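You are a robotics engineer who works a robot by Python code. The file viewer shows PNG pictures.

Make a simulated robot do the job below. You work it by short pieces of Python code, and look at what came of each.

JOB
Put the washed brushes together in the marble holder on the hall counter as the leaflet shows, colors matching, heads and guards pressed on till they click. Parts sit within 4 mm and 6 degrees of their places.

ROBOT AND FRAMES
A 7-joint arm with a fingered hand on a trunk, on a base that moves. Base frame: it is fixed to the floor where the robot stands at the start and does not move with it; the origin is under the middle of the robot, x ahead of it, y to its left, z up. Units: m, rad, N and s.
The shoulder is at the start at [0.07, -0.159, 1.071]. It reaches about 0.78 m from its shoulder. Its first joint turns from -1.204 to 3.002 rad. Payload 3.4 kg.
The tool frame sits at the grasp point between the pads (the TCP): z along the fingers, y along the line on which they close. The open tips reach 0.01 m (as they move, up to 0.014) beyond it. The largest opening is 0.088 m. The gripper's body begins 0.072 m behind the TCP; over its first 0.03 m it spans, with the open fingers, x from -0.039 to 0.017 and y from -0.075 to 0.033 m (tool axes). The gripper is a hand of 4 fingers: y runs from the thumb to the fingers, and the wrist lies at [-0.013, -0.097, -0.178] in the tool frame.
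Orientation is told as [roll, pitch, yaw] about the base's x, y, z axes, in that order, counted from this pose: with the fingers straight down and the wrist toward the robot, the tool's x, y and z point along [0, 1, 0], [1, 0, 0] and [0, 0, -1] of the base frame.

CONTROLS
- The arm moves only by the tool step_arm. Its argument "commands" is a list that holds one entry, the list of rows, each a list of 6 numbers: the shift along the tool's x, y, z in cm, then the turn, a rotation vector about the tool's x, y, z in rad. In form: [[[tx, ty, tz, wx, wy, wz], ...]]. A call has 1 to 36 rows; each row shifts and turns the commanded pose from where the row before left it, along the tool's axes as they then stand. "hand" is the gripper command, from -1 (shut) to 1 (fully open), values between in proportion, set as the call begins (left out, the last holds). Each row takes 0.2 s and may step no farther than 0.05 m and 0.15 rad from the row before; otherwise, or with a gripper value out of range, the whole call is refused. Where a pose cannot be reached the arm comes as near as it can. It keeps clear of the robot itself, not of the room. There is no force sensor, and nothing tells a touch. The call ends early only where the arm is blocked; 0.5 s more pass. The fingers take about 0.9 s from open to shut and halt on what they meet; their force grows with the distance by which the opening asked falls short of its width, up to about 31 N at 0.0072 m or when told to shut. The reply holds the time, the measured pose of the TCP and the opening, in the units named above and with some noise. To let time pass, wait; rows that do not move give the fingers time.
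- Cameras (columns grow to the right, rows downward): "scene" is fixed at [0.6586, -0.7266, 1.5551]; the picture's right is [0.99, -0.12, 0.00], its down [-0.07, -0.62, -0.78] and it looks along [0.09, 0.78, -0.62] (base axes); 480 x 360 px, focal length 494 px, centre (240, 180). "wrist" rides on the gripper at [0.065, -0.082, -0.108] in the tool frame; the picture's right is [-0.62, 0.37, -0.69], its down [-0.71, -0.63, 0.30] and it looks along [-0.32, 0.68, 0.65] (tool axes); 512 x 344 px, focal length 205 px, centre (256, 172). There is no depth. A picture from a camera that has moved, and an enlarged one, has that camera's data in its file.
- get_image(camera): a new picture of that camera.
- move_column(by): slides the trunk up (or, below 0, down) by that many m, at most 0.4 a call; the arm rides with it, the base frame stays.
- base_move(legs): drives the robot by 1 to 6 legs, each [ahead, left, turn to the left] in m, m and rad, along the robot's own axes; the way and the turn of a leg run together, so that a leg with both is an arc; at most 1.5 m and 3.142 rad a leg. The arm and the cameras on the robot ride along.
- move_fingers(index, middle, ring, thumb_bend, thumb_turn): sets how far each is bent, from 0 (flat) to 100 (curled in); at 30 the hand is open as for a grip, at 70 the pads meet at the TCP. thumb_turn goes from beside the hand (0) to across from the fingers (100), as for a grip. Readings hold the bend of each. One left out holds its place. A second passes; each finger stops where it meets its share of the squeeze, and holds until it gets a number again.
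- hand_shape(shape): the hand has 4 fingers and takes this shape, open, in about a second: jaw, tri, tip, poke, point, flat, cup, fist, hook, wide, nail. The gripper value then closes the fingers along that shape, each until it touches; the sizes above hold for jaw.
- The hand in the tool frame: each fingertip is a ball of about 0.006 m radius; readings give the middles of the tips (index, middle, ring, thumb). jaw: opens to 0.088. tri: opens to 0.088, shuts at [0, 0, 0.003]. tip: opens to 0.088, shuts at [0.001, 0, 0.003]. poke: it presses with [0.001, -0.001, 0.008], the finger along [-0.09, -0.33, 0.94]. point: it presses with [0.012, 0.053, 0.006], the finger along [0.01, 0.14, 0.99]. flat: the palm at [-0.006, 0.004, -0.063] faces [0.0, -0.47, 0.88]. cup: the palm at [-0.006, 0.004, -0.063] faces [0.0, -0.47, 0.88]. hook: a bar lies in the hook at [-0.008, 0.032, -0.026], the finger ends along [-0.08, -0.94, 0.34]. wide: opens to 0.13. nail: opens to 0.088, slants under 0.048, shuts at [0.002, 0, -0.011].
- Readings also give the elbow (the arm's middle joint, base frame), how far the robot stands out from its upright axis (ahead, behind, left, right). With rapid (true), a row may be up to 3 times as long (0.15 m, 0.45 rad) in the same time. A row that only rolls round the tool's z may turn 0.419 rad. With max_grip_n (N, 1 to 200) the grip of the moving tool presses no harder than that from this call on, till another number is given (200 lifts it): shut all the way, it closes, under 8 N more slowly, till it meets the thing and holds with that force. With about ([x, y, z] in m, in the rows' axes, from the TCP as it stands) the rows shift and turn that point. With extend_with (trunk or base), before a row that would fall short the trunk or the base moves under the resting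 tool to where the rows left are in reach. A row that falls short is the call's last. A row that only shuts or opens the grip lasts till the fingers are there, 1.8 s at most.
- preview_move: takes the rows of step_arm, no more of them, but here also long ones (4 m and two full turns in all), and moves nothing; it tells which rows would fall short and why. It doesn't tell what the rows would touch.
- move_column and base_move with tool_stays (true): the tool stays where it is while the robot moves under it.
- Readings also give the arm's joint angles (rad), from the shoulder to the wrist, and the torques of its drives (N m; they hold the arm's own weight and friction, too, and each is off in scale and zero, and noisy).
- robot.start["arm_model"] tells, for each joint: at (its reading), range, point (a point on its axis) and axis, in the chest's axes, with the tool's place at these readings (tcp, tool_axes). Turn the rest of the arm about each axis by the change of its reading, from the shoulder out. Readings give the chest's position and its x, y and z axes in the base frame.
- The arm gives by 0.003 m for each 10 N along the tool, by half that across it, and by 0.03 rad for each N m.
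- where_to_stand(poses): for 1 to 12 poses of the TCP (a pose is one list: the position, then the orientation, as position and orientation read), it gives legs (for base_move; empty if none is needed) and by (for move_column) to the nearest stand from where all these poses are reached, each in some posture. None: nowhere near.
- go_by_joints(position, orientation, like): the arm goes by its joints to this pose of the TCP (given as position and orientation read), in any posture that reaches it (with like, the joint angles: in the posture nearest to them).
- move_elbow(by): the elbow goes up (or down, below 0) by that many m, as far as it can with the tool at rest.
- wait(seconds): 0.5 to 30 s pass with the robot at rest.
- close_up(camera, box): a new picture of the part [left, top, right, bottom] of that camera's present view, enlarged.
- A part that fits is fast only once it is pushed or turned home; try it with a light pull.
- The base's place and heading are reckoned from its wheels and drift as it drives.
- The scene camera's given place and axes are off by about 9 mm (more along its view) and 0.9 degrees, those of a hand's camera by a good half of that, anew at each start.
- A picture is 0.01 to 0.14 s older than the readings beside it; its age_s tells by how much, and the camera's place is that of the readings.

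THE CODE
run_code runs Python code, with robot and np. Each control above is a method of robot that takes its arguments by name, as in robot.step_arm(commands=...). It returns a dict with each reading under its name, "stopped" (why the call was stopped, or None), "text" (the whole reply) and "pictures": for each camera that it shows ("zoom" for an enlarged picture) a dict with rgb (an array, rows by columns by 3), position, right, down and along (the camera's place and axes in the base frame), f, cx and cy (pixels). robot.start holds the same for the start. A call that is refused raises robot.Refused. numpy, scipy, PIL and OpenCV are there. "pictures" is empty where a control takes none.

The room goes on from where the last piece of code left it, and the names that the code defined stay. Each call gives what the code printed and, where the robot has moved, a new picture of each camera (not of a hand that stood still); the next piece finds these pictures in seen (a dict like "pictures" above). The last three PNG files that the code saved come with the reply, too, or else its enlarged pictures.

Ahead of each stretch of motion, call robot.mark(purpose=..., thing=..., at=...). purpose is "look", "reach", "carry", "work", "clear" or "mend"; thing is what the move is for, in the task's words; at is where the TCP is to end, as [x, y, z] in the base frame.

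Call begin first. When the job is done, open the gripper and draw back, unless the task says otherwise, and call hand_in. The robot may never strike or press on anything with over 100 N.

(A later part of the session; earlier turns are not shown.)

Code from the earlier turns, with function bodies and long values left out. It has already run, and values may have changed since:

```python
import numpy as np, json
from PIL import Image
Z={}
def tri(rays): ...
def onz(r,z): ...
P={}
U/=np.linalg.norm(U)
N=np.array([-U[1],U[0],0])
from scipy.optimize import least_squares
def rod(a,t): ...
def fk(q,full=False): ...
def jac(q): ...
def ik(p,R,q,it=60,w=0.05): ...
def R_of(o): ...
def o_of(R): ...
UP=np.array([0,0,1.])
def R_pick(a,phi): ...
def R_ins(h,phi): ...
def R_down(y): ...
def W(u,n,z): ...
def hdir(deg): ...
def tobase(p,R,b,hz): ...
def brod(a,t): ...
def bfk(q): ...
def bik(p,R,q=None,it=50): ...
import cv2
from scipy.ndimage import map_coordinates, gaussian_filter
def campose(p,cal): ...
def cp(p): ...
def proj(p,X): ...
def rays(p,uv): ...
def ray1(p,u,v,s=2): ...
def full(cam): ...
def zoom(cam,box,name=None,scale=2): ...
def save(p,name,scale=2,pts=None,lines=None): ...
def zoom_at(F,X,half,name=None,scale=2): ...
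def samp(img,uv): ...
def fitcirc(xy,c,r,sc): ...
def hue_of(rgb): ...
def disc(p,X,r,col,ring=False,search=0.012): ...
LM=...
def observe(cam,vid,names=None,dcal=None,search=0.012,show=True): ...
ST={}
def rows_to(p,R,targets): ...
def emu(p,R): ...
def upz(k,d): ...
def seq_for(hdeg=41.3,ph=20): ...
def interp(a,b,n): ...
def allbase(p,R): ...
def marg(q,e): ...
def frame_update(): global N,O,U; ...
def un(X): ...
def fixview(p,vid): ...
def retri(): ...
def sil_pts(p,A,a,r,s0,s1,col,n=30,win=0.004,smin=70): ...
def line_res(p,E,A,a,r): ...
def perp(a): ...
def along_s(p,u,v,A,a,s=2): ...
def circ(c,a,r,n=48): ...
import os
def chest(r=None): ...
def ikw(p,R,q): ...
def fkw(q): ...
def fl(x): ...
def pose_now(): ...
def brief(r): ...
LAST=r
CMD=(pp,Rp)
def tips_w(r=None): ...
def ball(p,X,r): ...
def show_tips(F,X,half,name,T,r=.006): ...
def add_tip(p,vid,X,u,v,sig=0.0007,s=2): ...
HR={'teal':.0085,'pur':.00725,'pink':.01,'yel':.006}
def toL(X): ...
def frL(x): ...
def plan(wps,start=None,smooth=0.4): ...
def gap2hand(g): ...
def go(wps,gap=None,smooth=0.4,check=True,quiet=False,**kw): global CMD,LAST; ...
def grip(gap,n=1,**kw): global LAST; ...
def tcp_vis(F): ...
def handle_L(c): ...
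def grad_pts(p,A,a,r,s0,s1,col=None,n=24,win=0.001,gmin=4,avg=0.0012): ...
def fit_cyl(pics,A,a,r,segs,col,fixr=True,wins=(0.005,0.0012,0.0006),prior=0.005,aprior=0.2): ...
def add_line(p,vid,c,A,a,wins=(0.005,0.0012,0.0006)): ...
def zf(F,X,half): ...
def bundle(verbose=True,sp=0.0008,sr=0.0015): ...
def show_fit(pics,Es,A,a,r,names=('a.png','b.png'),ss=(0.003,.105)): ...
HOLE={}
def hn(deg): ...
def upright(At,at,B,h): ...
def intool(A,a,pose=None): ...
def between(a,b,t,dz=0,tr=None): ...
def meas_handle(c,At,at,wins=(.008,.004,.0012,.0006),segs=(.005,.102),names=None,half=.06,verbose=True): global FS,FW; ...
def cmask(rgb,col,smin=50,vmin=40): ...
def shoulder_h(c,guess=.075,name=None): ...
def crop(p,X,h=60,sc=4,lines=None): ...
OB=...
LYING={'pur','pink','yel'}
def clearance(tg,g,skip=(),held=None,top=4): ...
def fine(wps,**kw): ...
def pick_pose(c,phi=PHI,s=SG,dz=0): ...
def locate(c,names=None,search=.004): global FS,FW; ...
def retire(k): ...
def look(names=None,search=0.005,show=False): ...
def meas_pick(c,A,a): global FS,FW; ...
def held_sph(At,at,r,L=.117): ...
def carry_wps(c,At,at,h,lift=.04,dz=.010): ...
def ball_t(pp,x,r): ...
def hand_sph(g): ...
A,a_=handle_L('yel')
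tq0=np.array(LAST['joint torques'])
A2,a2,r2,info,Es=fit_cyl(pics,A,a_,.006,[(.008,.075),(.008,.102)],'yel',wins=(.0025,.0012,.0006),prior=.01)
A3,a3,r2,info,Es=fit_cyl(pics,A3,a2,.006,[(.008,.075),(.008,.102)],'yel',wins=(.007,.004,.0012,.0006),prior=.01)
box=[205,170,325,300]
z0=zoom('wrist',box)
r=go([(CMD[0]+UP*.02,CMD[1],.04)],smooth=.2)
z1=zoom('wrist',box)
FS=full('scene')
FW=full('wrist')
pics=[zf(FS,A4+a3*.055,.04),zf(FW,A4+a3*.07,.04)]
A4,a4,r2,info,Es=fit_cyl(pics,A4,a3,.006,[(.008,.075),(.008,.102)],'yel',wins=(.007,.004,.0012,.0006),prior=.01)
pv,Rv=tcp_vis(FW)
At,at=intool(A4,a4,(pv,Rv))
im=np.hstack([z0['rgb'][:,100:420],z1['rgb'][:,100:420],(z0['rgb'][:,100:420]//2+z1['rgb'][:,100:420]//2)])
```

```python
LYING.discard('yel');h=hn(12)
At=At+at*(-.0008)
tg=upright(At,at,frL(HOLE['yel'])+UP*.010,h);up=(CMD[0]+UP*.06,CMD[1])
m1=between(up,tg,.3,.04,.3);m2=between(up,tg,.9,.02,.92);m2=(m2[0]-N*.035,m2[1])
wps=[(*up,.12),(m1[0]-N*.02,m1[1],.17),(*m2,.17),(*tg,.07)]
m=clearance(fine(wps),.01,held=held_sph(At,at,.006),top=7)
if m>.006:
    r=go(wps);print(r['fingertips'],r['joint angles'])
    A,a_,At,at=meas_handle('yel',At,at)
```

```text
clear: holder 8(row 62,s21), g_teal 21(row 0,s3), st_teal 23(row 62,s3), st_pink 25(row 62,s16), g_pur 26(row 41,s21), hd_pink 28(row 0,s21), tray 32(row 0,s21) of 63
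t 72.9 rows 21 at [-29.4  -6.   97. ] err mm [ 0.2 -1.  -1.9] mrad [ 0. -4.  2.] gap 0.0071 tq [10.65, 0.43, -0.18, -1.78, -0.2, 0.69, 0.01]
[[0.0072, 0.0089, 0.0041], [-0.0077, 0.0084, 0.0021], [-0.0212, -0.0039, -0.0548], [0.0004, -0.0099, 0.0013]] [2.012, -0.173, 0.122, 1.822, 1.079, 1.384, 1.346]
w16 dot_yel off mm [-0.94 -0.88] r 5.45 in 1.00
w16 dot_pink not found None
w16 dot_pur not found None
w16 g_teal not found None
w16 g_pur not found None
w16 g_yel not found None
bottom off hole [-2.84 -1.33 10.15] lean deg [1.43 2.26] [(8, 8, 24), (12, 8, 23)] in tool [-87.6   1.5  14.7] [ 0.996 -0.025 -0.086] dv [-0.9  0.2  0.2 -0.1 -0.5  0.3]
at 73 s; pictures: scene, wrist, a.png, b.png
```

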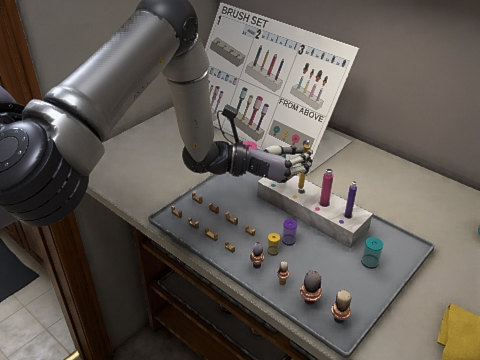

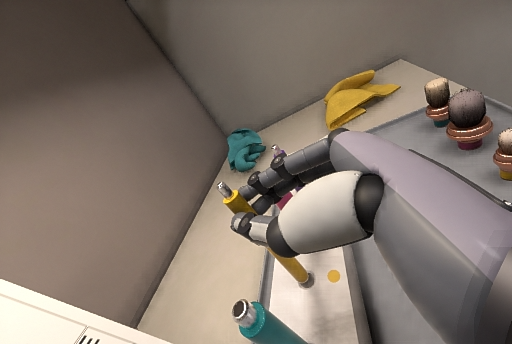

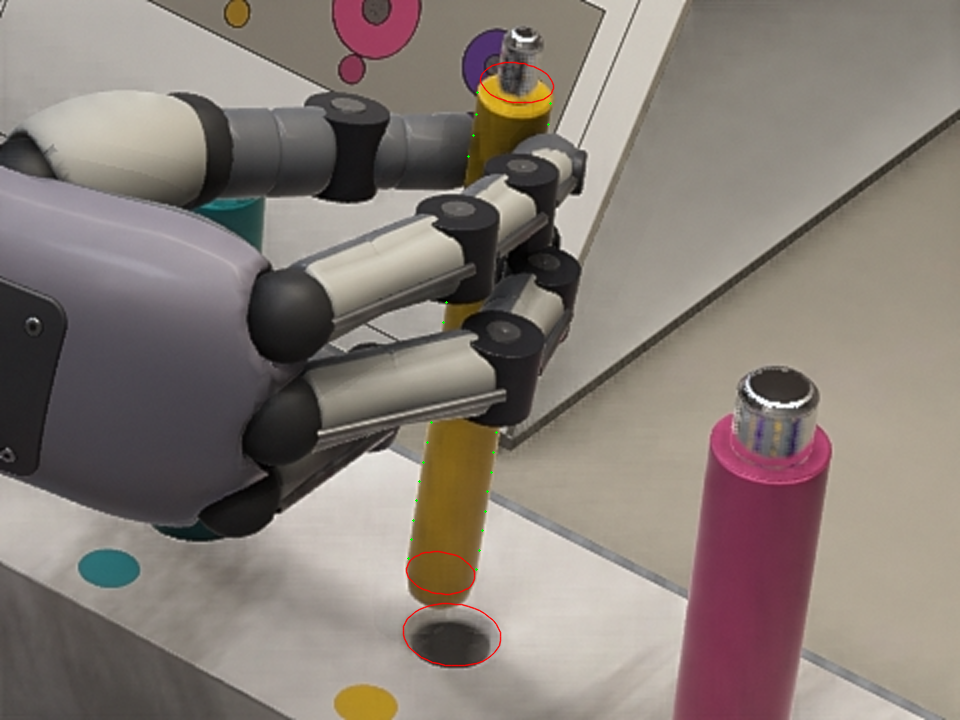

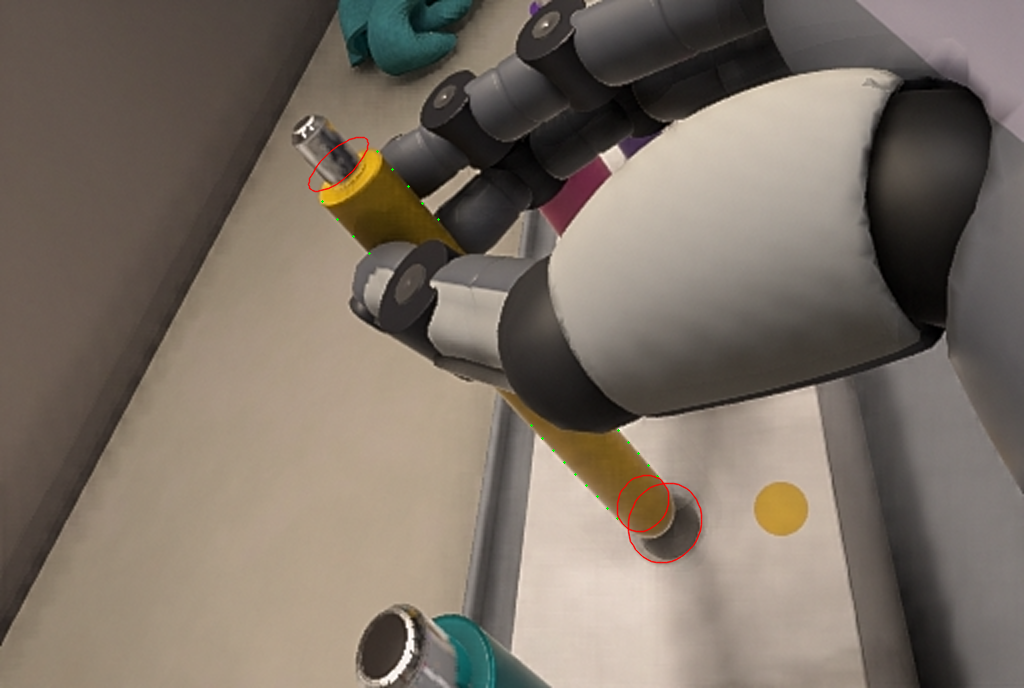

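```python
At=At-at*.0025
t1=upright(At,at,frL(HOLE['yel'])+UP*.003,h);t2=upright(At,at,frL(HOLE['yel'])-UP*.0335,h)
r=go([(*t1,.025,.2),(t1[0]-UP*.008,t1[1],.022),(*t2,.035)],smooth=.3);print(r['fingertips'])
A,a_,At2,at2=meas_handle('yel',At,at,wins=(.003,.0012,.0006),segs=(.036,.102))
```

```text
t 75.1 rows 9 at [-29.2  -7.   56.2] err mm [-0.2  0.1 -1.3] mrad [0. 1. 5.] gap 0.0071 tq [10.83, 0.12, -0.09, -2.03, -0.09, 0.69, -0.06]
[[0.0072, 0.0089, 0.0041], [-0.0077, 0.0084, 0.0021], [-0.0212, -0.0039, -0.0548], [0.0004, -0.0099, 0.0013]]
w17 dot_yel not found None
w17 dot_pink not found None
w17 dot_pur not found None
w17 g_teal off mm [-1.99  1.69] r 15.80 in 1.00
w17 g_pur not found None
w17 g_yel off mm [-0.68  1.33] r 10.87 in 0.75
bottom off hole [ -0.04  -0.27 -33.36] lean deg [ 0.02 -0.54] [(4, 1, 8), (5, 4, 13)] in tool [-90.1   1.5  14.7] [ 0.995 -0.023 -0.095] dv [-0.2 -0.7  0.1  0.3 -0.2 -0.3]
at 75 s; pictures: scene, wrist, a.png, b.png
```

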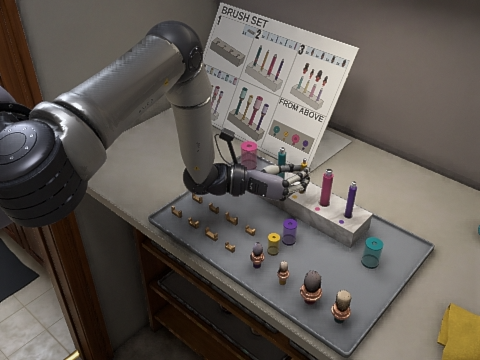

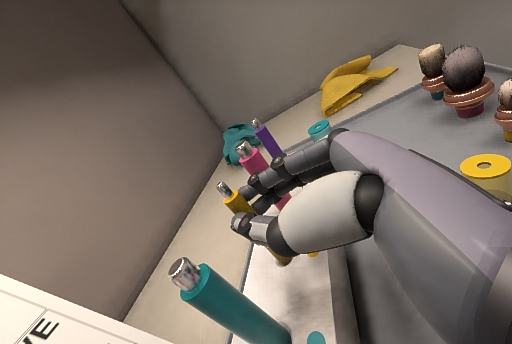

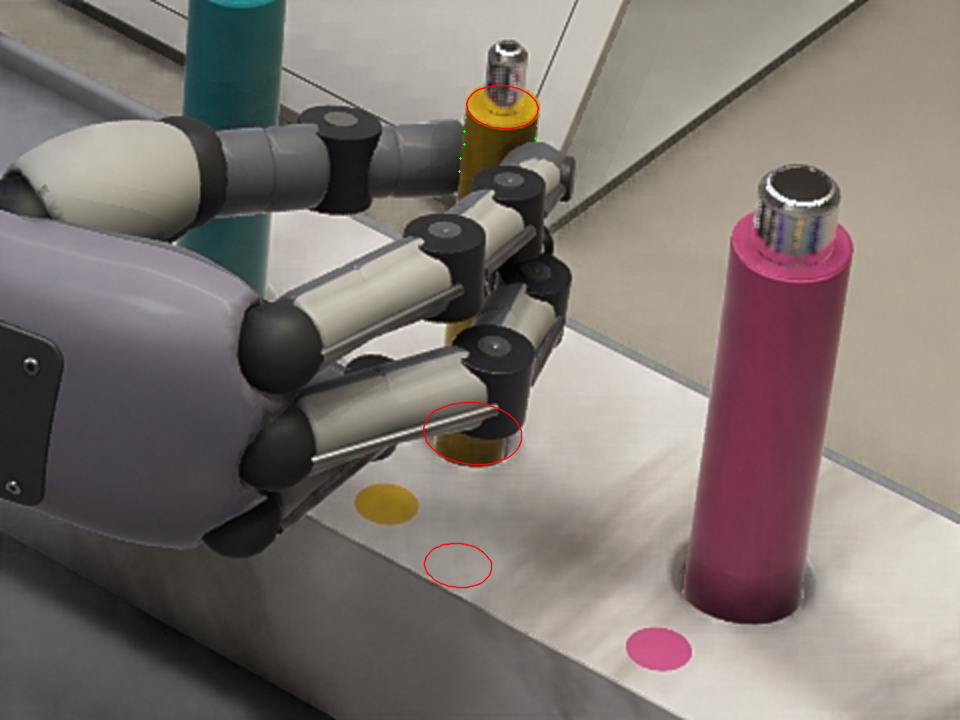

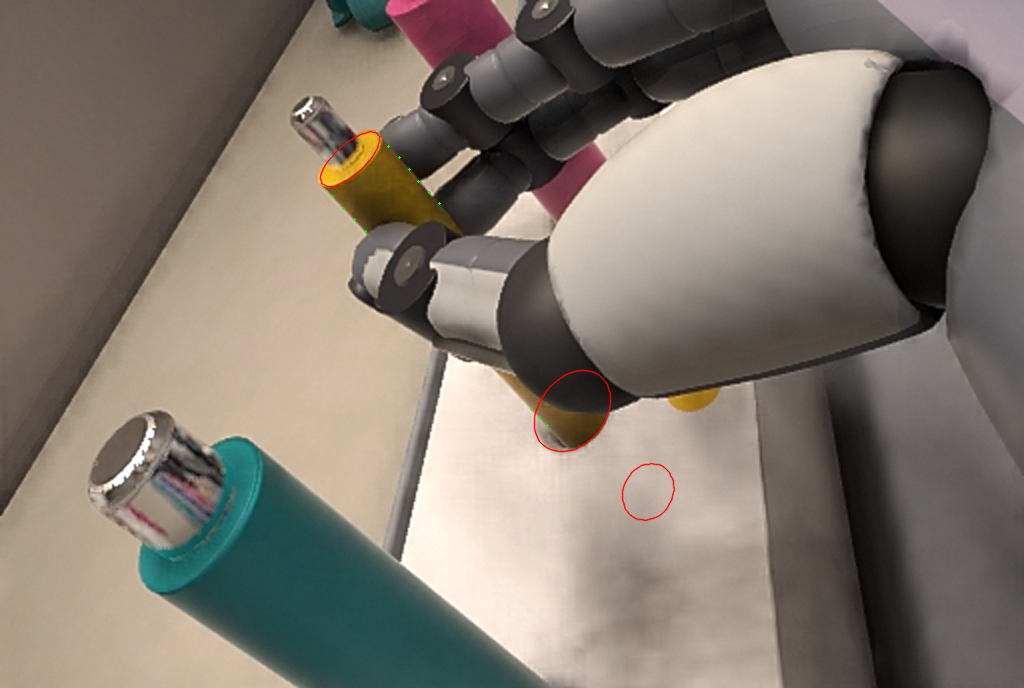

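```python
def sideview(p,B,half=.024,h0=-.004,h1=.078,res=.0001):
    o,_=cp(p);d=(B-o)*[1,1,0];d/=np.linalg.norm(d);w=np.cross(d,UP)
    xs=np.arange(-half,half,res);zs=np.arange(h1,h0,-res);gx,gz=np.meshgrid(xs,zs)
    uv=proj(p,(B+gx[...,None]*w+gz[...,None]*UP).reshape(-1,3)).reshape(*gx.shape,2)
    im=np.clip(samp(p['rgb'].astype(float),uv)*1.25,0,255).astype(np.uint8).copy()
    for z in np.arange(0,h1,.005):
        y=int((h1-z)/res);cv2.line(im,(0,y),(25 if round(z*1000)%10==0 else 12,y),(0,255,0),1)
        if round(z*1000)%10==0:cv2.putText(im,'%d'%round(z*1000),(27,y+4),0,.45,(0,255,0),1)
    for x in np.arange(-.02,.021,.005):
        c=int((x+half)/res);cv2.line(im,(c,im.shape[0]-20),(c,im.shape[0]),(0,255,0),1)
    cv2.line(im,(int(half/res),0),(int(half/res),im.shape[0]),(255,0,0),1)
    return im
HB={c:np.r_[toL(P['hd_%s_col'%c])[:2],-.0418] for c in ['pur','yel','pink','teal']}
Image.fromarray(np.hstack([sideview(ST['hd_'+c],frL(HB[c])) for c in HB])).save('a.png')
ims=[]
for c in HB:
    p=zf(FW,frL(HB[c])+UP*.035,.04)
    if p is not None:ims.append(sideview(p,frL(HB[c])))
Image.fromarray(np.hstack(ims)).save('b.png')
p=zoom('scene',[298,47,358,92],'c.png',2)
```

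```text
at 75 s; pictures: a.png, b.png, c.png
```

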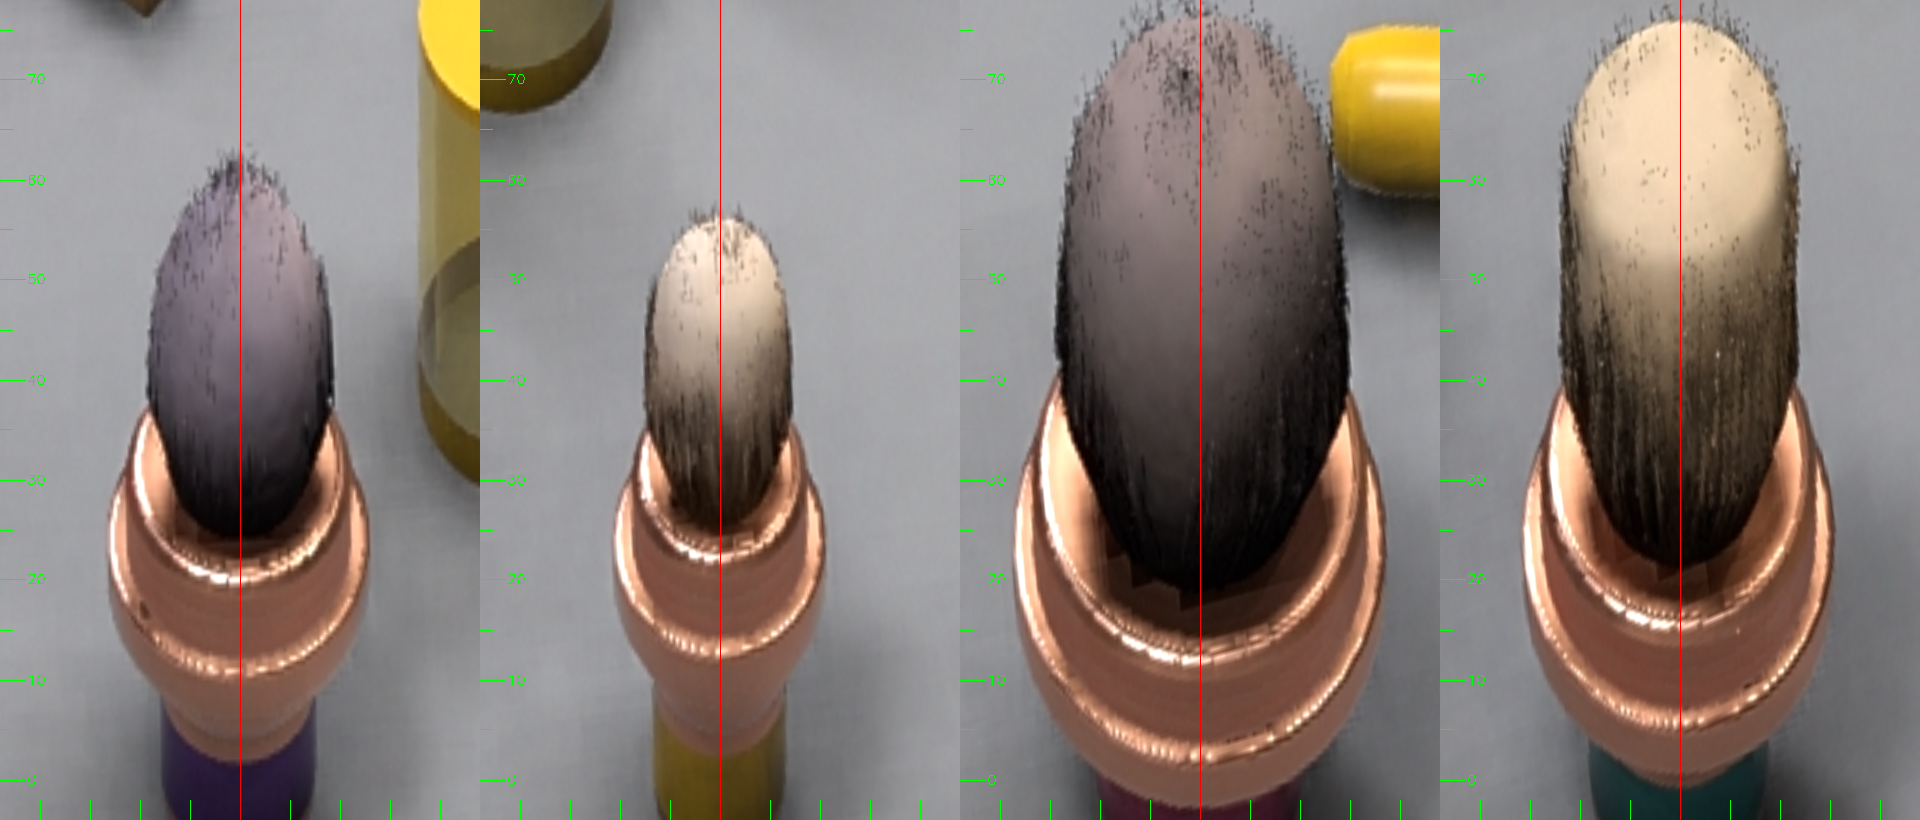

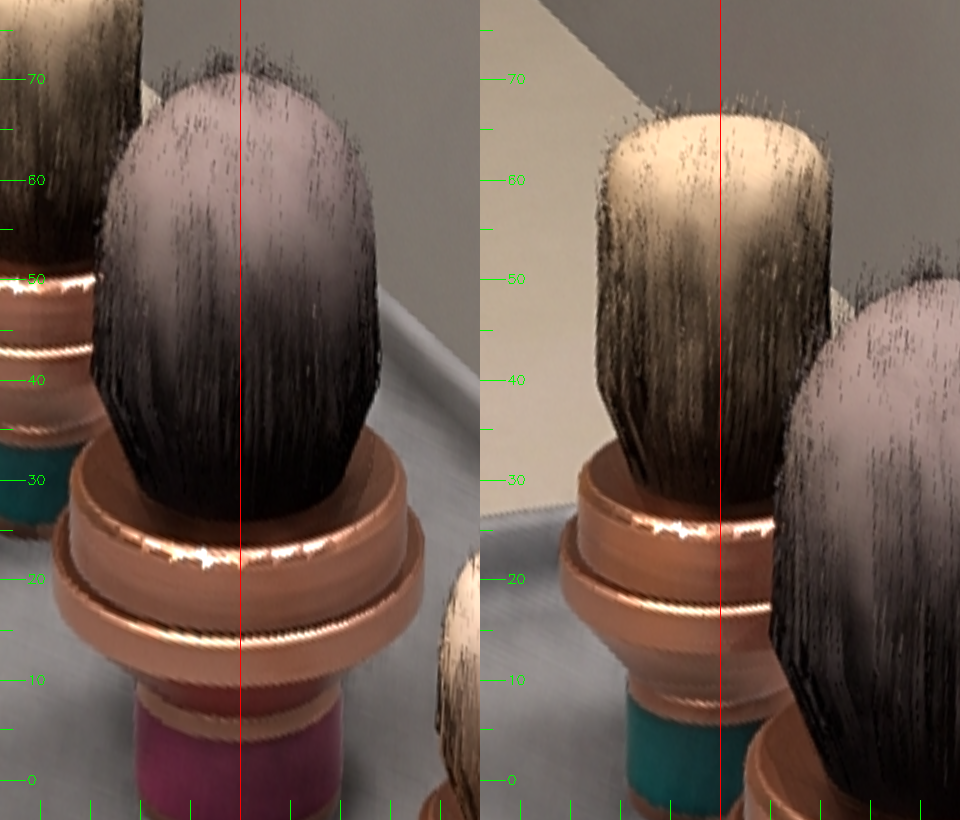

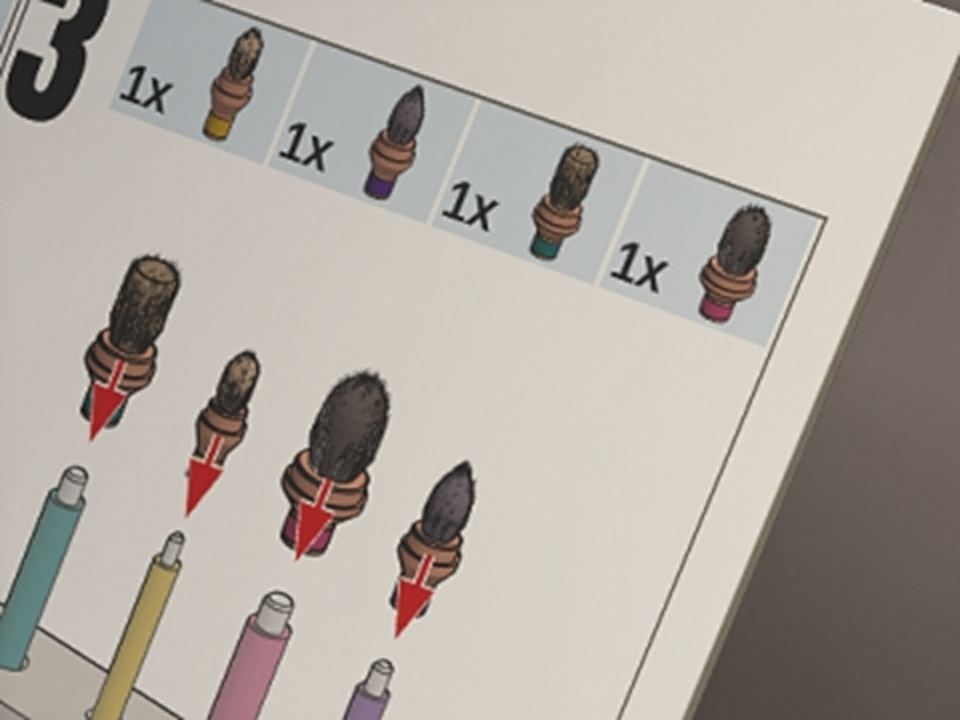

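```python
from scipy.spatial import cKDTree
HG={'pur':dict(s=.0077,f=.013,b=.0092,top=.062),'yel':dict(s=.0065,f=.0105,b=.0073,top=.056),'pink':dict(s=.0104,f=.0185,b=.0145,top=.071),'teal':dict(s=.0089,f=.0155,b=.0118,top=.065)}
GG={'pur':(.01355,.0457),'yel':(.011,.0386),'pink':(.019,.0568),'teal':(.016,.0506)}
def head_prof(c):
    g=HG[c];b=g['b'];t=g['top']
    pr=[(0,g['s']-.0003,1),(.0015,g['s'],1),(.011,g['s'],1),(.0195,g['f']-.0002,1),(.020,g['f'],1),(.023,g['f'],1),(.0231,g['f']-.0018,1),(.0296,g['f']-.0018,1),(.030,g['f']-.0022,1),(.0301,b*.72,0)]
    if c=='teal':pr+=[(.04,b,.5),(.06,b,.5),(.063,b*.85,0),(t,b*.5,0)]
    elif c=='pink':pr+=[(.041,b,.5),(.055,b*.94,.5),(.063,b*.75,.4),(.068,b*.48,.3),(t,b*.1,.3)]
    elif c=='yel':pr+=[(.039,b,.5),(.047,b*.94,.5),(.052,b*.72,.4),(.055,b*.4,.3),(t,b*.1,.3)]
    else:pr+=[(.039,b,.5),(.047,b*.92,.5),(.054,b*.62,.4),(.059,b*.3,.3),(t,b*.05,.3)]
    return np.array(pr)
def guard_prof(c):
    r,h=GG[c];return np.array([(0,r,1),(.004,r,1),(.0041,r-.0002,1),(h-.002,r-.0002,1),(h-.0019,r,1),(h,r,1)])
def dense(pr,step=.0006):
    out=[pr[0]]
    for a,b in zip(pr[:-1],pr[1:]):
        n=max(1,int(np.hypot(*(b-a)[:2])/step));out+=[np.r_[(a+(b-a)*t)[:2],min(a[2],b[2]) if t<1 else b[2]] for t in np.arange(1,n+1)/n]
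    return np.array(out)
def basis(a,ref):
    b1=ref-a*(ref@a);b1/=np.linalg.norm(b1);return np.c_[b1,np.cross(a,b1),a]
def outline(p,pr,B,a,ref,npts=140):
    D=dense(pr);th=np.linspace(0,2*np.pi,120,endpoint=False)
    Lc=np.stack([D[:,1,None]*np.cos(th),D[:,1,None]*np.sin(th),D[:,0,None]+0*th],-1);uv=proj(p,B+Lc.reshape(-1,3)@basis(a,ref).T).reshape(len(D),120,2)
    lo=uv.reshape(-1,2).min(0)-4;sc=500/(uv.reshape(-1,2).max(0)+4-lo).max();m=np.zeros((505,505),np.uint8);q=((uv-lo)*sc*16).astype(np.int32)
    for i in range(len(D)-1):cv2.fillConvexPoly(m,cv2.convexHull(np.vstack([q[i],q[i+1]])),1,shift=4)
    cs=max(cv2.findContours(m,cv2.RETR_EXTERNAL,cv2.CHAIN_APPROX_NONE)[0],key=len)[:,0].astype(float)
    cs=gaussian_filter(cs,(3,0),mode='wrap');tn=np.roll(cs,-2,0)-np.roll(cs,2,0);nn=np.c_[-tn[:,1],tn[:,0]];nn/=np.linalg.norm(nn,axis=1)[:,None]
    if (nn*(cs-cs.mean(0))).sum()<0:nn=-nn
    idx=np.linspace(0,len(cs)-1,npts).astype(int);pt=cs[idx]/sc+lo;nn=nn[idx]
    flat=uv.reshape(-1,2);_,nb=cKDTree(flat).query(pt,k=14);j=nb[np.arange(len(pt)),np.einsum('ijk,ik->ij',flat[nb]-pt[:,None],nn).argmax(1)]
    return Lc.reshape(-1,3)[j],nn,D[j//120,2]
def occluders():
    p,R=CMD;t=np.array(LAST['fingertips']);g=LAST['finger_gap'];S=hand_sph(g).copy();S[0,:3],S[1,:3],S[2,:3]=t[0],t[1],t[3];ex=[]
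    for i,j in[(2,3),(3,4),(4,5),(0,14),(14,15),(1,16),(16,17),(15,18),(17,19),(6,20),(6,7)]:ex+=[S[i]*(1-w)+S[j]*w for w in(.25,.5,.75)]
    S=np.vstack([S[:12],S[14:],ex]);return np.c_[p+S[:,:3]@R.T,S[:,3]]
def fit_rev(pics,pr,B,a,wins=(.003,.002,.001,.0006),occ=None,pB=.004,pa=.1,hr=None,gmin=5):
    B0=B.copy();a0=a.copy();ref=U.copy();E0=basis(a0,ref);x=np.zeros(5);hm=pr[-1,0]*.4
    def un_(x):
        aa=a0+x[3]*E0[:,0]+x[4]*E0[:,1];aa/=np.linalg.norm(aa);return B0+a0*hm+E0@x[:3]-aa*hm,aa
    for win in wins:
        B,a=un_(x);data=[]
        for p in pics:
            Lc,nn,w=outline(p,pr,B,a,ref);X=B+Lc@basis(a,ref).T;uv=proj(p,X);o,R=cp(p);ppm=p['f']/((B-o)@R[:,2])
            ok=w>0
            if hr is not None:ok&=(Lc[:,2]>=hr[0])&(Lc[:,2]<=hr[1])
            if occ is not None:
                d=X-o;L=np.linalg.norm(d,axis=1);d/=L[:,None];t=(occ[:,:3]-o)@d.T;ds=np.linalg.norm((occ[:,:3]-o)[:,None]-t[...,None]*d[None],axis=2);ok&=~((ds<occ[:,3,None]+.0005)&(t<L[None]+.002)).any(0)
            m=int(win*ppm*2)+7;tt=np.arange(-m,m+1)*.5;tg=np.c_[-nn[:,1],nn[:,0]];img=p['rgb'].astype(float)
            sp=uv[:,None,None]+nn[:,None,None]*tt[None,None,:,None]+tg[:,None,None]*np.array([-1.5,-.75,0,.75,1.5])[None,:,None,None]
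            ok&=(sp.reshape(len(uv),-1).min(1)>1)&(sp[...,0].reshape(len(uv),-1).max(1)<img.shape[1]-1)&(sp[...,1].reshape(len(uv),-1).max(1)<img.shape[0]-1)
            prf=np.sqrt(samp(img,sp).mean(1)+8)*20;g=np.linalg.norm(gaussian_filter(prf,(0,1.6,0),order=(0,1,0)),axis=2)*2
            gs=np.minimum(g,14+.25*g)*np.exp(-.5*(tt/(win*ppm*1.2))**2);j=5+gs[:,5:-5].argmax(1);ii=np.arange(len(j))
            for _ in range(3):j=np.clip(j+(g[ii,j+1]>g[ii,j])*1-(g[ii,j-1]>g[ii,j])*1,2,len(tt)-3)
            ok&=(g[ii,j]>gmin);den=g[ii,j-1]-2*g[ii,j]+g[ii,j+1];t=tt[j]+.5*np.clip(.5*(g[ii,j-1]-g[ii,j+1])/np.where(den<0,den,-1),-1,1)
            data.append((p,Lc[ok],nn[ok],w[ok],(uv+nn*t[:,None])[ok],ppm))
        def rs(x):
            B,a=un_(x);Eb=basis(a,ref);return [((proj(p,B+Lc@Eb.T)-e)*nn).sum(1)/ppm*w if len(Lc) else np.zeros(0) for p,Lc,nn,w,e,ppm in data]
        f=lambda x:np.concatenate([r/max(.00015,win*.2) for r in rs(x)]+[x[:3]/pB,x[3:]/pa])
        x=least_squares(f,x,x_scale=[1e-3]*3+[2e-2]*2,loss='cauchy').x
    B,a=un_(x);info=[(int((np.abs(r)<.00025).sum()),len(r)) for r in rs(x)]
    return B,a,info,[d[4] for d in data]
def show_rev(pics,items,Es=None,names=('a.png','b.png'),extra=()):
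    for i,(p,nm) in enumerate(zip(pics,names)):
        L=[proj(p,B+outline(p,pr,B,a,U)[0]@basis(a,U).T) for pr,B,a in items]+[proj(p,e) for e in extra]
        save(p,nm,2,pts=Es[i] if Es is not None and len(Es[i]) else None,lines=L)
HB0={};tiles=[]
for c in HB:
    pics=[ST['hd_'+c],fixview(Z['w_heads'],'w0')];B,a,info,Es=fit_rev(pics,head_prof(c),frL(HB[c]),UP.copy(),wins=(.001,.0006,.0005),pa=.01,hr=(0,.0301));HB0[c]=toL(B);print(c,toL(B)*1000,a,info)
    show_rev(pics[:1],[(head_prof(c),B,a)],Es,['t.png']);tiles.append(np.array(Image.open('t.png'))[:,240:720])
os.remove('t.png');Image.fromarray(np.hstack(tiles)).save('a.png')
OB['st_yel']=(*HOLE['yel'][:2],.006,.084)
for d in(20,30,45):
    Rd=R_down(hn(d));print('yaw',d);sq=[(CMD[0]-CMD[1][:,2]*.04+UP*.02,CMD[1])]
    for c in ['pur','yel','pink','teal']:
        pk=frL(HB0[c])+UP*.0303;clearance([(pk,Rd)],2*HG[c]['f']+.011,skip=['hd_'+c],top=3)
        sq+=[(pk+UP*.1,Rd),(pk,Rd),(pk+UP*.1,Rd),(frL(HOLE[c])+UP*.13,Rd),(frL(HOLE[c])+UP*.1,Rd)]
    print(robot.preview_move(commands=[rows_to(*CMD,sq)])['text'].split('\n')[0])
    q=LAST['joint angles'];out=[]
    for x in [y for a_1,b_1 in zip([CMD]+sq[:-1],sq) for y in interp(a_1,b_1,2)]:q,e,_=ikw(*x,q);out.append(q)
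    print(np.round(np.array(out)[5::10],2),'\n',np.round(np.array(out)[9::10],2))
```

```text
pur [  10.2084 -191.2669  -42.1135] [0.018  0.0283 0.9994] [(63, 88), (41, 83)]
yel [  70.3834 -191.2371  -42.2001] [0.0203 0.0167 0.9997] [(63, 88), (49, 86)]
pink [ 130.5067 -191.2652  -40.9618] [0.0139 0.0015 0.9999] [(56, 79), (49, 75)]
teal [ 190.8191 -191.0214  -40.67  ] [ 0.0011 -0.0029  1.    ] [(57, 76), (40, 74)]
yaw 20
clear: g_yel -3(row 0,s14), hd_yel 13(row 0,s6), tray 21(row 0,s0) of 1
clear: hd_pink 5(row 0,s6), tray 21(row 0,s0), hd_pur 34(row 0,s4) of 1
clear: hd_teal 9(row 0,s6), tray 22(row 0,s0), hd_yel 39(row 0,s3) of 1
clear: tray 22(row 0,s0), hd_pink 26(row 0,s5), hd_yel 86(row 0,s12) of 1
would fall short: row 2, 4 (row 2: joint 4 at its end (1 is at the shoulder); short by 0.065 m and 0.82 rad; another posture of the arm reaches the last pose; with extend_with the robot looks for a place from which the rows are in reach)
[[ 2.28  0.21 -0.23  2.39 -0.02  0.78  0.06]
 [ 2.26  0.25 -0.42  2.3  -0.32  0.73  0.25]
 [ 2.2   0.27 -0.6   2.17 -0.62  0.74  0.51]
 [ 2.15  0.35 -0.72  1.99 -0.86  0.75  0.7 ]] 
 [[ 2.46  0.24 -0.25  1.66 -0.15 -0.13  0.12]
 [ 2.49 -0.06 -0.15  1.78 -0.41 -0.1   0.69]
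 [ 2.5   0.21 -0.11  1.74 -1.07 -0.18  1.1 ]
 [ 2.5  -0.09  0.01  1.79 -1.02 -0.21  1.37]]
yaw 30
clear: g_yel 0(row 0,s14), hd_yel 13(row 0,s6), tray 21(row 0,s0) of 1
clear: hd_pink 5(row 0,s6), tray 21(row 0,s0), hd_pur 29(row 0,s4) of 1
clear: hd_teal 9(row 0,s6), tray 22(row 0,s0), hd_yel 33(row 0,s3) of 1
clear: hd_pink 22(row 0,s5), tray 22(row 0,s0), hd_yel 78(row 0,s12) of 1
would fall short: row 2, 4 (row 2: joint 4 at its end (1 is at the shoulder); short by 0.062 m and 0.733 rad; another posture of the arm reaches the last pose; with extend_with the robot looks for a place from which the rows are in reach)
[[ 2.28  0.25 -0.15  2.39  0.25  0.79 -0.02]
 [ 2.3   0.32 -0.34  2.31 -0.02  0.7   0.09]
 [ 2.2   0.22 -0.56  2.19 -0.42  0.69  0.54]
 [ 2.14  0.3  -0.69  2.03 -0.68  0.68  0.74]] 
 [[ 2.4   0.04 -0.37  1.66  0.39 -0.15 -0.09]
 [ 2.46 -0.22 -0.22  1.76 -0.1  -0.16  0.65]
 [ 2.46  0.01 -0.22  1.73 -0.61 -0.16  0.96]
 [ 2.49 -0.1   0.05  1.76 -1.06 -0.36  1.57]]
yaw 45
clear: g_yel 7(row 0,s14), hd_yel 15(row 0,s17), tray 21(row 0,s0) of 1
clear: hd_pink 7(row 0,s17), hd_pur 21(row 0,s4), tray 21(row 0,s0) of 1
clear: hd_teal 10(row 0,s17), tray 22(row 0,s0), hd_yel 24(row 0,s3) of 1
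clear: hd_pink 12(row 0,s4), tray 22(row 0,s0), hd_yel 72(row 0,s12) of 1
would fall short: row 2 (row 2: joint 4 at its end (1 is at the shoulder); short by 0.045 m and 0.489 rad; another posture of the arm reaches the last pose; with extend_with the robot looks for a place from which the rows are in reach)
[[ 2.28  0.33 -0.02  2.36  0.63  0.85 -0.16]
 [ 2.33  0.43 -0.21  2.31  0.44  0.74 -0.16]
 [ 2.61  1.01 -0.3   2.2  -2.62 -0.82  2.29]
 [ 2.7   1.01 -0.47  2.06 -2.64 -0.61  2.24]] 
 [[ 2.45  0.31 -0.06  1.63  1.88  0.5  -1.61]
 [ 2.44 -0.21 -0.16  1.7  -0.61 -0.36  1.38]
 [ 2.45  0.2   0.02  1.68 -1.26 -0.54  1.67]
 [ 2.41  0.11  0.3   1.68 -1.32 -0.78  1.88]]
at 75 s; pictures: scene, wrist, a.png
```

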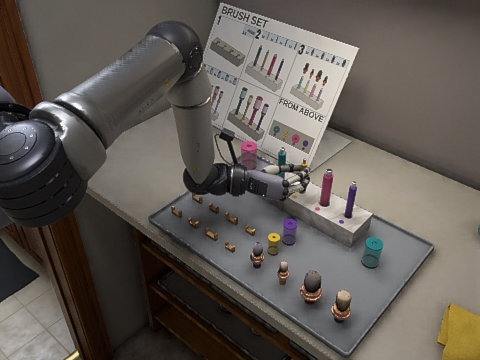

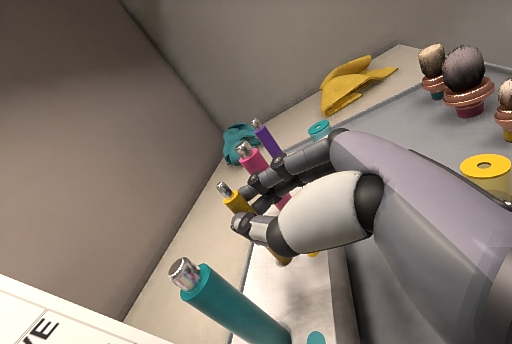

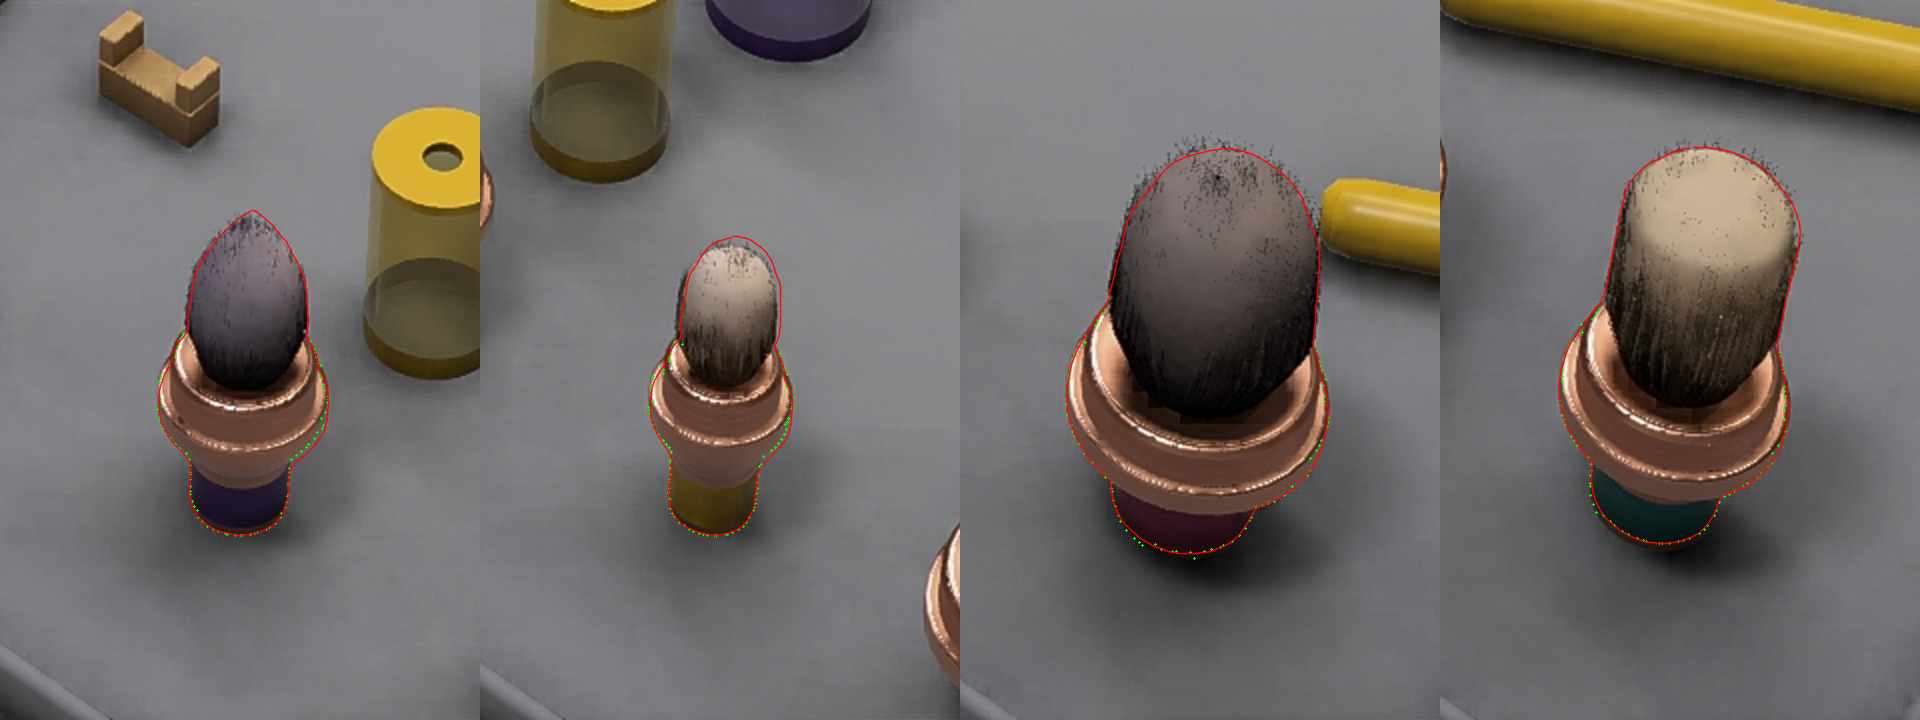

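```python
HB0={'pur':np.array([.0102,-.1911,-.042]),'yel':np.array([.0704,-.1912,-.042]),'pink':np.array([.1306,-.1913,-.042]),'teal':np.array([.1908,-.1911,-.042])}
for d in(55,65,80):
    Rd=R_down(hn(d));print('yaw',d);sq=[(CMD[0]-CMD[1][:,2]*.04+UP*.02,CMD[1])]
    for c in ['teal','yel','pink','pur']:
        pk=frL(HB0[c])+UP*.0303;clearance([(pk,Rd)],2*HG[c]['f']+.011,skip=['hd_'+c,'tray'],top=2)
        sq+=[(pk+UP*.07,Rd),(pk,Rd),(pk+UP*.08,Rd),(frL(HOLE[c])+UP*.13,Rd),(frL(HOLE[c])+UP*.1,Rd)]
    print(robot.preview_move(commands=[rows_to(*CMD,sq)])['text'].split('\n')[0])
    q=LAST['joint angles'];out=[]
    for x in [y for a_1,b_1 in zip([CMD]+sq[:-1],sq) for y in interp(a_1,b_1,2)]:q,e,_=ikw(*x,q);out.append(q)
    print(np.round(np.array(out)[5::10],2),'\n',np.round(np.array(out)[9::10],2))
```

```text
yaw 55
clear: hd_pink 6(row 0,s4), hd_yel 70(row 0,s12) of 1
clear: hd_pink 2(row 0,s17), hd_pur 16(row 0,s4) of 1
clear: hd_teal 3(row 0,s17), hd_yel 19(row 0,s3) of 1
clear: hd_yel 9(row 0,s17), g_yel 13(row 0,s14) of 1
every row is in reach
[[ 2.2   0.29 -0.56  2.05 -0.04  0.45  0.52]
 [ 2.35  0.98  0.07  2.28 -2.44 -1.12  2.45]
 [ 2.51  0.95 -0.21  2.19 -2.49 -0.89  2.42]
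 [ 2.11  0.93  0.38  2.33 -2.37 -1.31  2.52]] 
 [[ 2.4  -0.01  0.23  1.61 -1.11 -0.82  1.91]
 [ 2.29  0.44  0.51  1.64 -1.58 -1.1   1.94]
 [ 2.42  0.23  0.09  1.63 -1.26 -0.72  1.79]
 [ 2.22  0.82  0.64  1.58 -1.82 -1.17  1.69]]
yaw 65
clear: hd_pink 1(row 0,s4), hd_yel 70(row 0,s4) of 1
clear: hd_pink -2(row 0,s17), hd_pur 12(row 0,s4) of 1
clear: hd_teal -2(row 0,s17), hd_yel 13(row 0,s3) of 1
clear: hd_yel 4(row 0,s17), g_yel 18(row 0,s14) of 1
every row is in reach
[[ 2.2   0.27 -0.52  2.04  0.31  0.38  0.36]
 [ 2.26  1.01  0.21  2.25 -2.32 -1.24  2.5 ]
 [ 2.45  0.95 -0.11  2.17 -2.34 -1.    2.47]
 [ 2.01  0.95  0.52  2.29 -2.26 -1.43  2.6 ]] 
 [[ 2.34  0.02  0.29  1.53 -1.1  -0.99  2.01]
 [ 2.15  0.52  0.73  1.57 -1.65 -1.35  2.04]
 [ 2.37  0.26  0.18  1.56 -1.26 -0.9   1.9 ]
 [ 2.19  0.76  0.65  1.52 -1.76 -1.26  1.82]]
yaw 80
clear: hd_pink -4(row 0,s4), hd_yel 67(row 0,s4) of 1
clear: hd_pink -4(row 0,s17), hd_pur 8(row 0,s4) of 1
clear: hd_teal -6(row 0,s17), hd_yel 8(row 0,s3) of 1
clear: hd_yel 2(row 0,s17), g_yel 26(row 0,s0) of 1
every row is in reach
[[ 2.18  0.22 -0.48  1.99  0.95  0.31  0.  ]
 [ 2.12  1.03  0.4   2.18 -2.15 -1.39  2.61]
 [ 2.34  1.07  0.11  2.1  -2.18 -1.22  2.5 ]
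 [ 1.85  0.97  0.74  2.2  -2.12 -1.58  2.71]] 
 [[ 2.25  0.03  0.35  1.38 -1.03 -1.2   2.15]
 [ 2.13  0.41  0.68  1.43 -1.48 -1.43  2.18]
 [ 2.19  0.48  0.56  1.43 -1.48 -1.33  2.09]
 [ 2.15  0.65  0.62  1.4  -1.62 -1.36  1.99]]
at 75 s; pictures: scene, wrist
```

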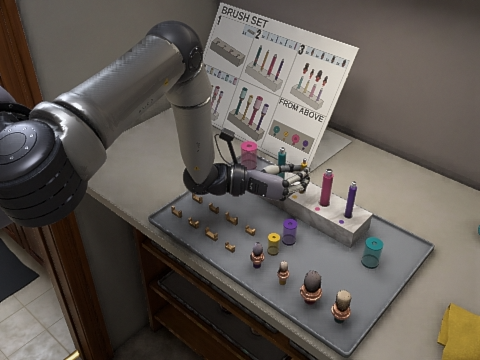

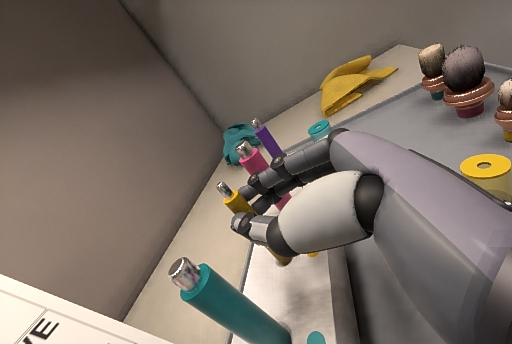

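```python
HGZ=.0303
def head_pick(c,d): return frL(HB0[c])+UP*HGZ,R_down(hn(d))
pk=head_pick('teal',35)
back=(CMD[0]-CMD[1][:,2]*.04+UP*.012,CMD[1]);pre=(pk[0]+UP*.06,pk[1])
wps=[(*back,.08),(*between(back,pre,.25,.055,.25),.16),(*between(back,pre,.85,.04,.9),.17),(*pre,.12),(pk[0]+UP*.012,pk[1],.07)]
clearance(fine(wps)[:9],.024,top=4);clearance(fine(wps)[9:],.044,top=5)
tg=plan(wps);print(len(tg),robot.preview_move(commands=[rows_to(*CMD,tg)])['text'])
sq=[x[:2] for x in wps]
for c,d in [('teal',35),('yel',35),('pink',35),('pur',50)]:
    p_,R_=head_pick(c,d);Rt=R_down(hn(30));sq+=([(p_+UP*.06,R_)] if c!='teal' else [])+[(p_,R_),(p_+UP*.06,R_),(frL(HOLE[c])+UP*.135-N*.04,Rt),(frL(HOLE[c])+UP*.095,Rt),(frL(HOLE[c])+UP*.165,Rt)]
print(len(sq),robot.preview_move(commands=[rows_to(*CMD,sq)])['text'])
```

```text
clear: st_yel 5(row 0,s2), st_teal 15(row 0,s3), st_pink 20(row 0,s14), holder 26(row 0,s6) of 9
clear: hd_teal 4(row 62,s6), hd_pink 21(row 62,s4), st_teal 25(row 0,s2), st_yel 32(row 0,s2), tray 33(row 62,s0) of 63
24 every row is in reach
fingertips at the last pose, as now bent (base frame): [[0.888, -0.223, 0.882], [0.889, -0.238, 0.884], [0.879, -0.252, 0.941], [0.869, -0.232, 0.884]]
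28 every row is in reach
fingertips at the last pose, as now bent (base frame): [[0.954, -0.014, 1.047], [0.957, -0.029, 1.049], [0.948, -0.044, 1.106], [0.936, -0.025, 1.049]]
at 75 s; pictures: scene, wrist
```

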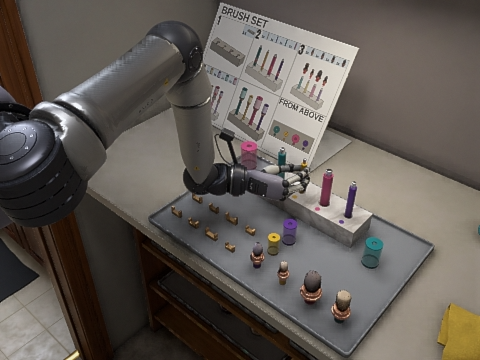

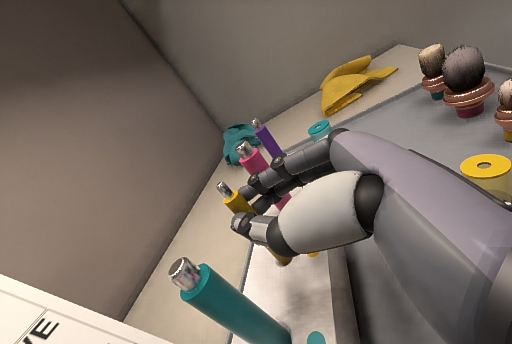

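```python
robot.mark(purpose='clear',thing='yellow handle',at=fl(back[0]))
r=grip(.026)
robot.mark(purpose='reach',thing='teal head',at=fl(pk[0]))
r=go(wps[:-1]);print(r['joint angles'],r['elbow'])
ACTIVE=[k for k in LM if 'old' not in k]
vid=look();bundle()
FS=full('scene');FW=fixview(full('wrist'),vid);pv,Rv=tcp_vis(FW);print('vis',toL(pv)*1000,'cmd',toL(CMD[0])*1000)
def meas_standing(c,verbose=True,segs=(.004,.068)):
    X=frL(HOLE[c]);pics=[zf(F,X+UP*.04,.045) for F in(FS,FW)];pics=[p for p in pics if p is not None]
    A,a,r2,info,Es=fit_cyl(pics,X,UP.copy(),HR[c]-.00005,segs,c,wins=(.004,.002,.001,.0005),prior=.002,aprior=.03)
    print(c,'foot',np.round((toL(A)-HOLE[c])*1000,2),'at 72:',np.round((toL(A+a*.072)-HOLE[c])*1000,2),info);return A,a,pics,Es
tiles=[]
for c in HOLE:
    A,a_,pics,Es=meas_standing(c);p=zf(FS,A+a_*.072,.02);tiles.append(crop(p,A+a_*.075,h=50,lines=[circ(A+a_*.0715,a_,HR[c]),circ(A+a_*.0835,a_,HR[c]*.4)]))
Image.fromarray(np.hstack(tiles)).save('a.png')
```

```text
t 76.6 gap 0.027 bend [58.0, 58.0, 95.0, 58.0, 100.0] tips [[0.007, 0.0186, 0.003], [-0.0085, 0.0198, 0.0036], [-0.0209, -0.0057, -0.0466], [-0.0001, -0.0187, 0.0021]] None
t 81.4 rows 20 at [ 191.9 -190.    48.2] err mm [ 1.1  1.1 -0.1] mrad [ 1. -1.  2.] gap 0.0269 tq [7.95, -3.6, -2.02, -2.47, 0.26, 0.24, 0.01]
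[2.29, 0.152, -0.794, 2.126, -0.803, 0.606, 0.962] [0.6707, -0.1353, 1.3548]
w18 g_teal off mm [2.17 0.57] r 16.01 in 1.00
scene [  4.0919  -1.607   10.3879  -4.3704 -14.6161 -13.2188] 
wrist [-0.1421  2.5603  8.2186  5.5874 -1.2872 -6.4809] +- [0.3938 0.3655 0.445  1.0881 1.0701 1.3469]
O [0.8891 0.0396 0.8866] U [ 0.6837 -0.7298  0.    ] sd [0.35 0.42 0.41]
w14 [ 0.02 -0.83  0.6   0.35  0.02  0.01]
w16 [-0.87  0.31  0.15 -0.14 -0.53  0.32]
w17 [-0.19 -0.64  0.17  0.2  -0.2  -0.36]
w18 [-0.7   0.53  0.08 -0.4  -0.46 -0.35]
rms mm 0.022 max 0.067 ('w8', 'g_pur') tips [ 0.  -0.1 -0.2 -0.3 -0.1  0.1  2.7  0.8  2.5  0.5  3.8 -0.5  0.3 -0.6 -0.  -0.7  0.1 -0.7 -0.3  0.2  0.2  0.4 -0.   0.3] lines [0.08 0.12 0.03 0.06 0.14 0.18]
vis [ 191.1783 -192.039    47.0422] cmd [ 190.7294 -191.2973   48.304 ]
teal foot [ 0. -0.  0.] at 72: [ 0. -0. 72.] [(0, 0, 0)]
yel foot [0.26 0.16 0.  ] at 72: [-0.11 -0.08 72.  ] [(0, 1, 2)]
pink foot [-12.67  23.61   0.  ] at 72: [-12.43  23.49  72.  ] [(12, 17, 36)]
pur foot [-6.3  12.15  0.  ] at 72: [-6.05 11.85 72.  ] [(22, 21, 44)]
at 81 s; pictures: scene, wrist, a.png
```

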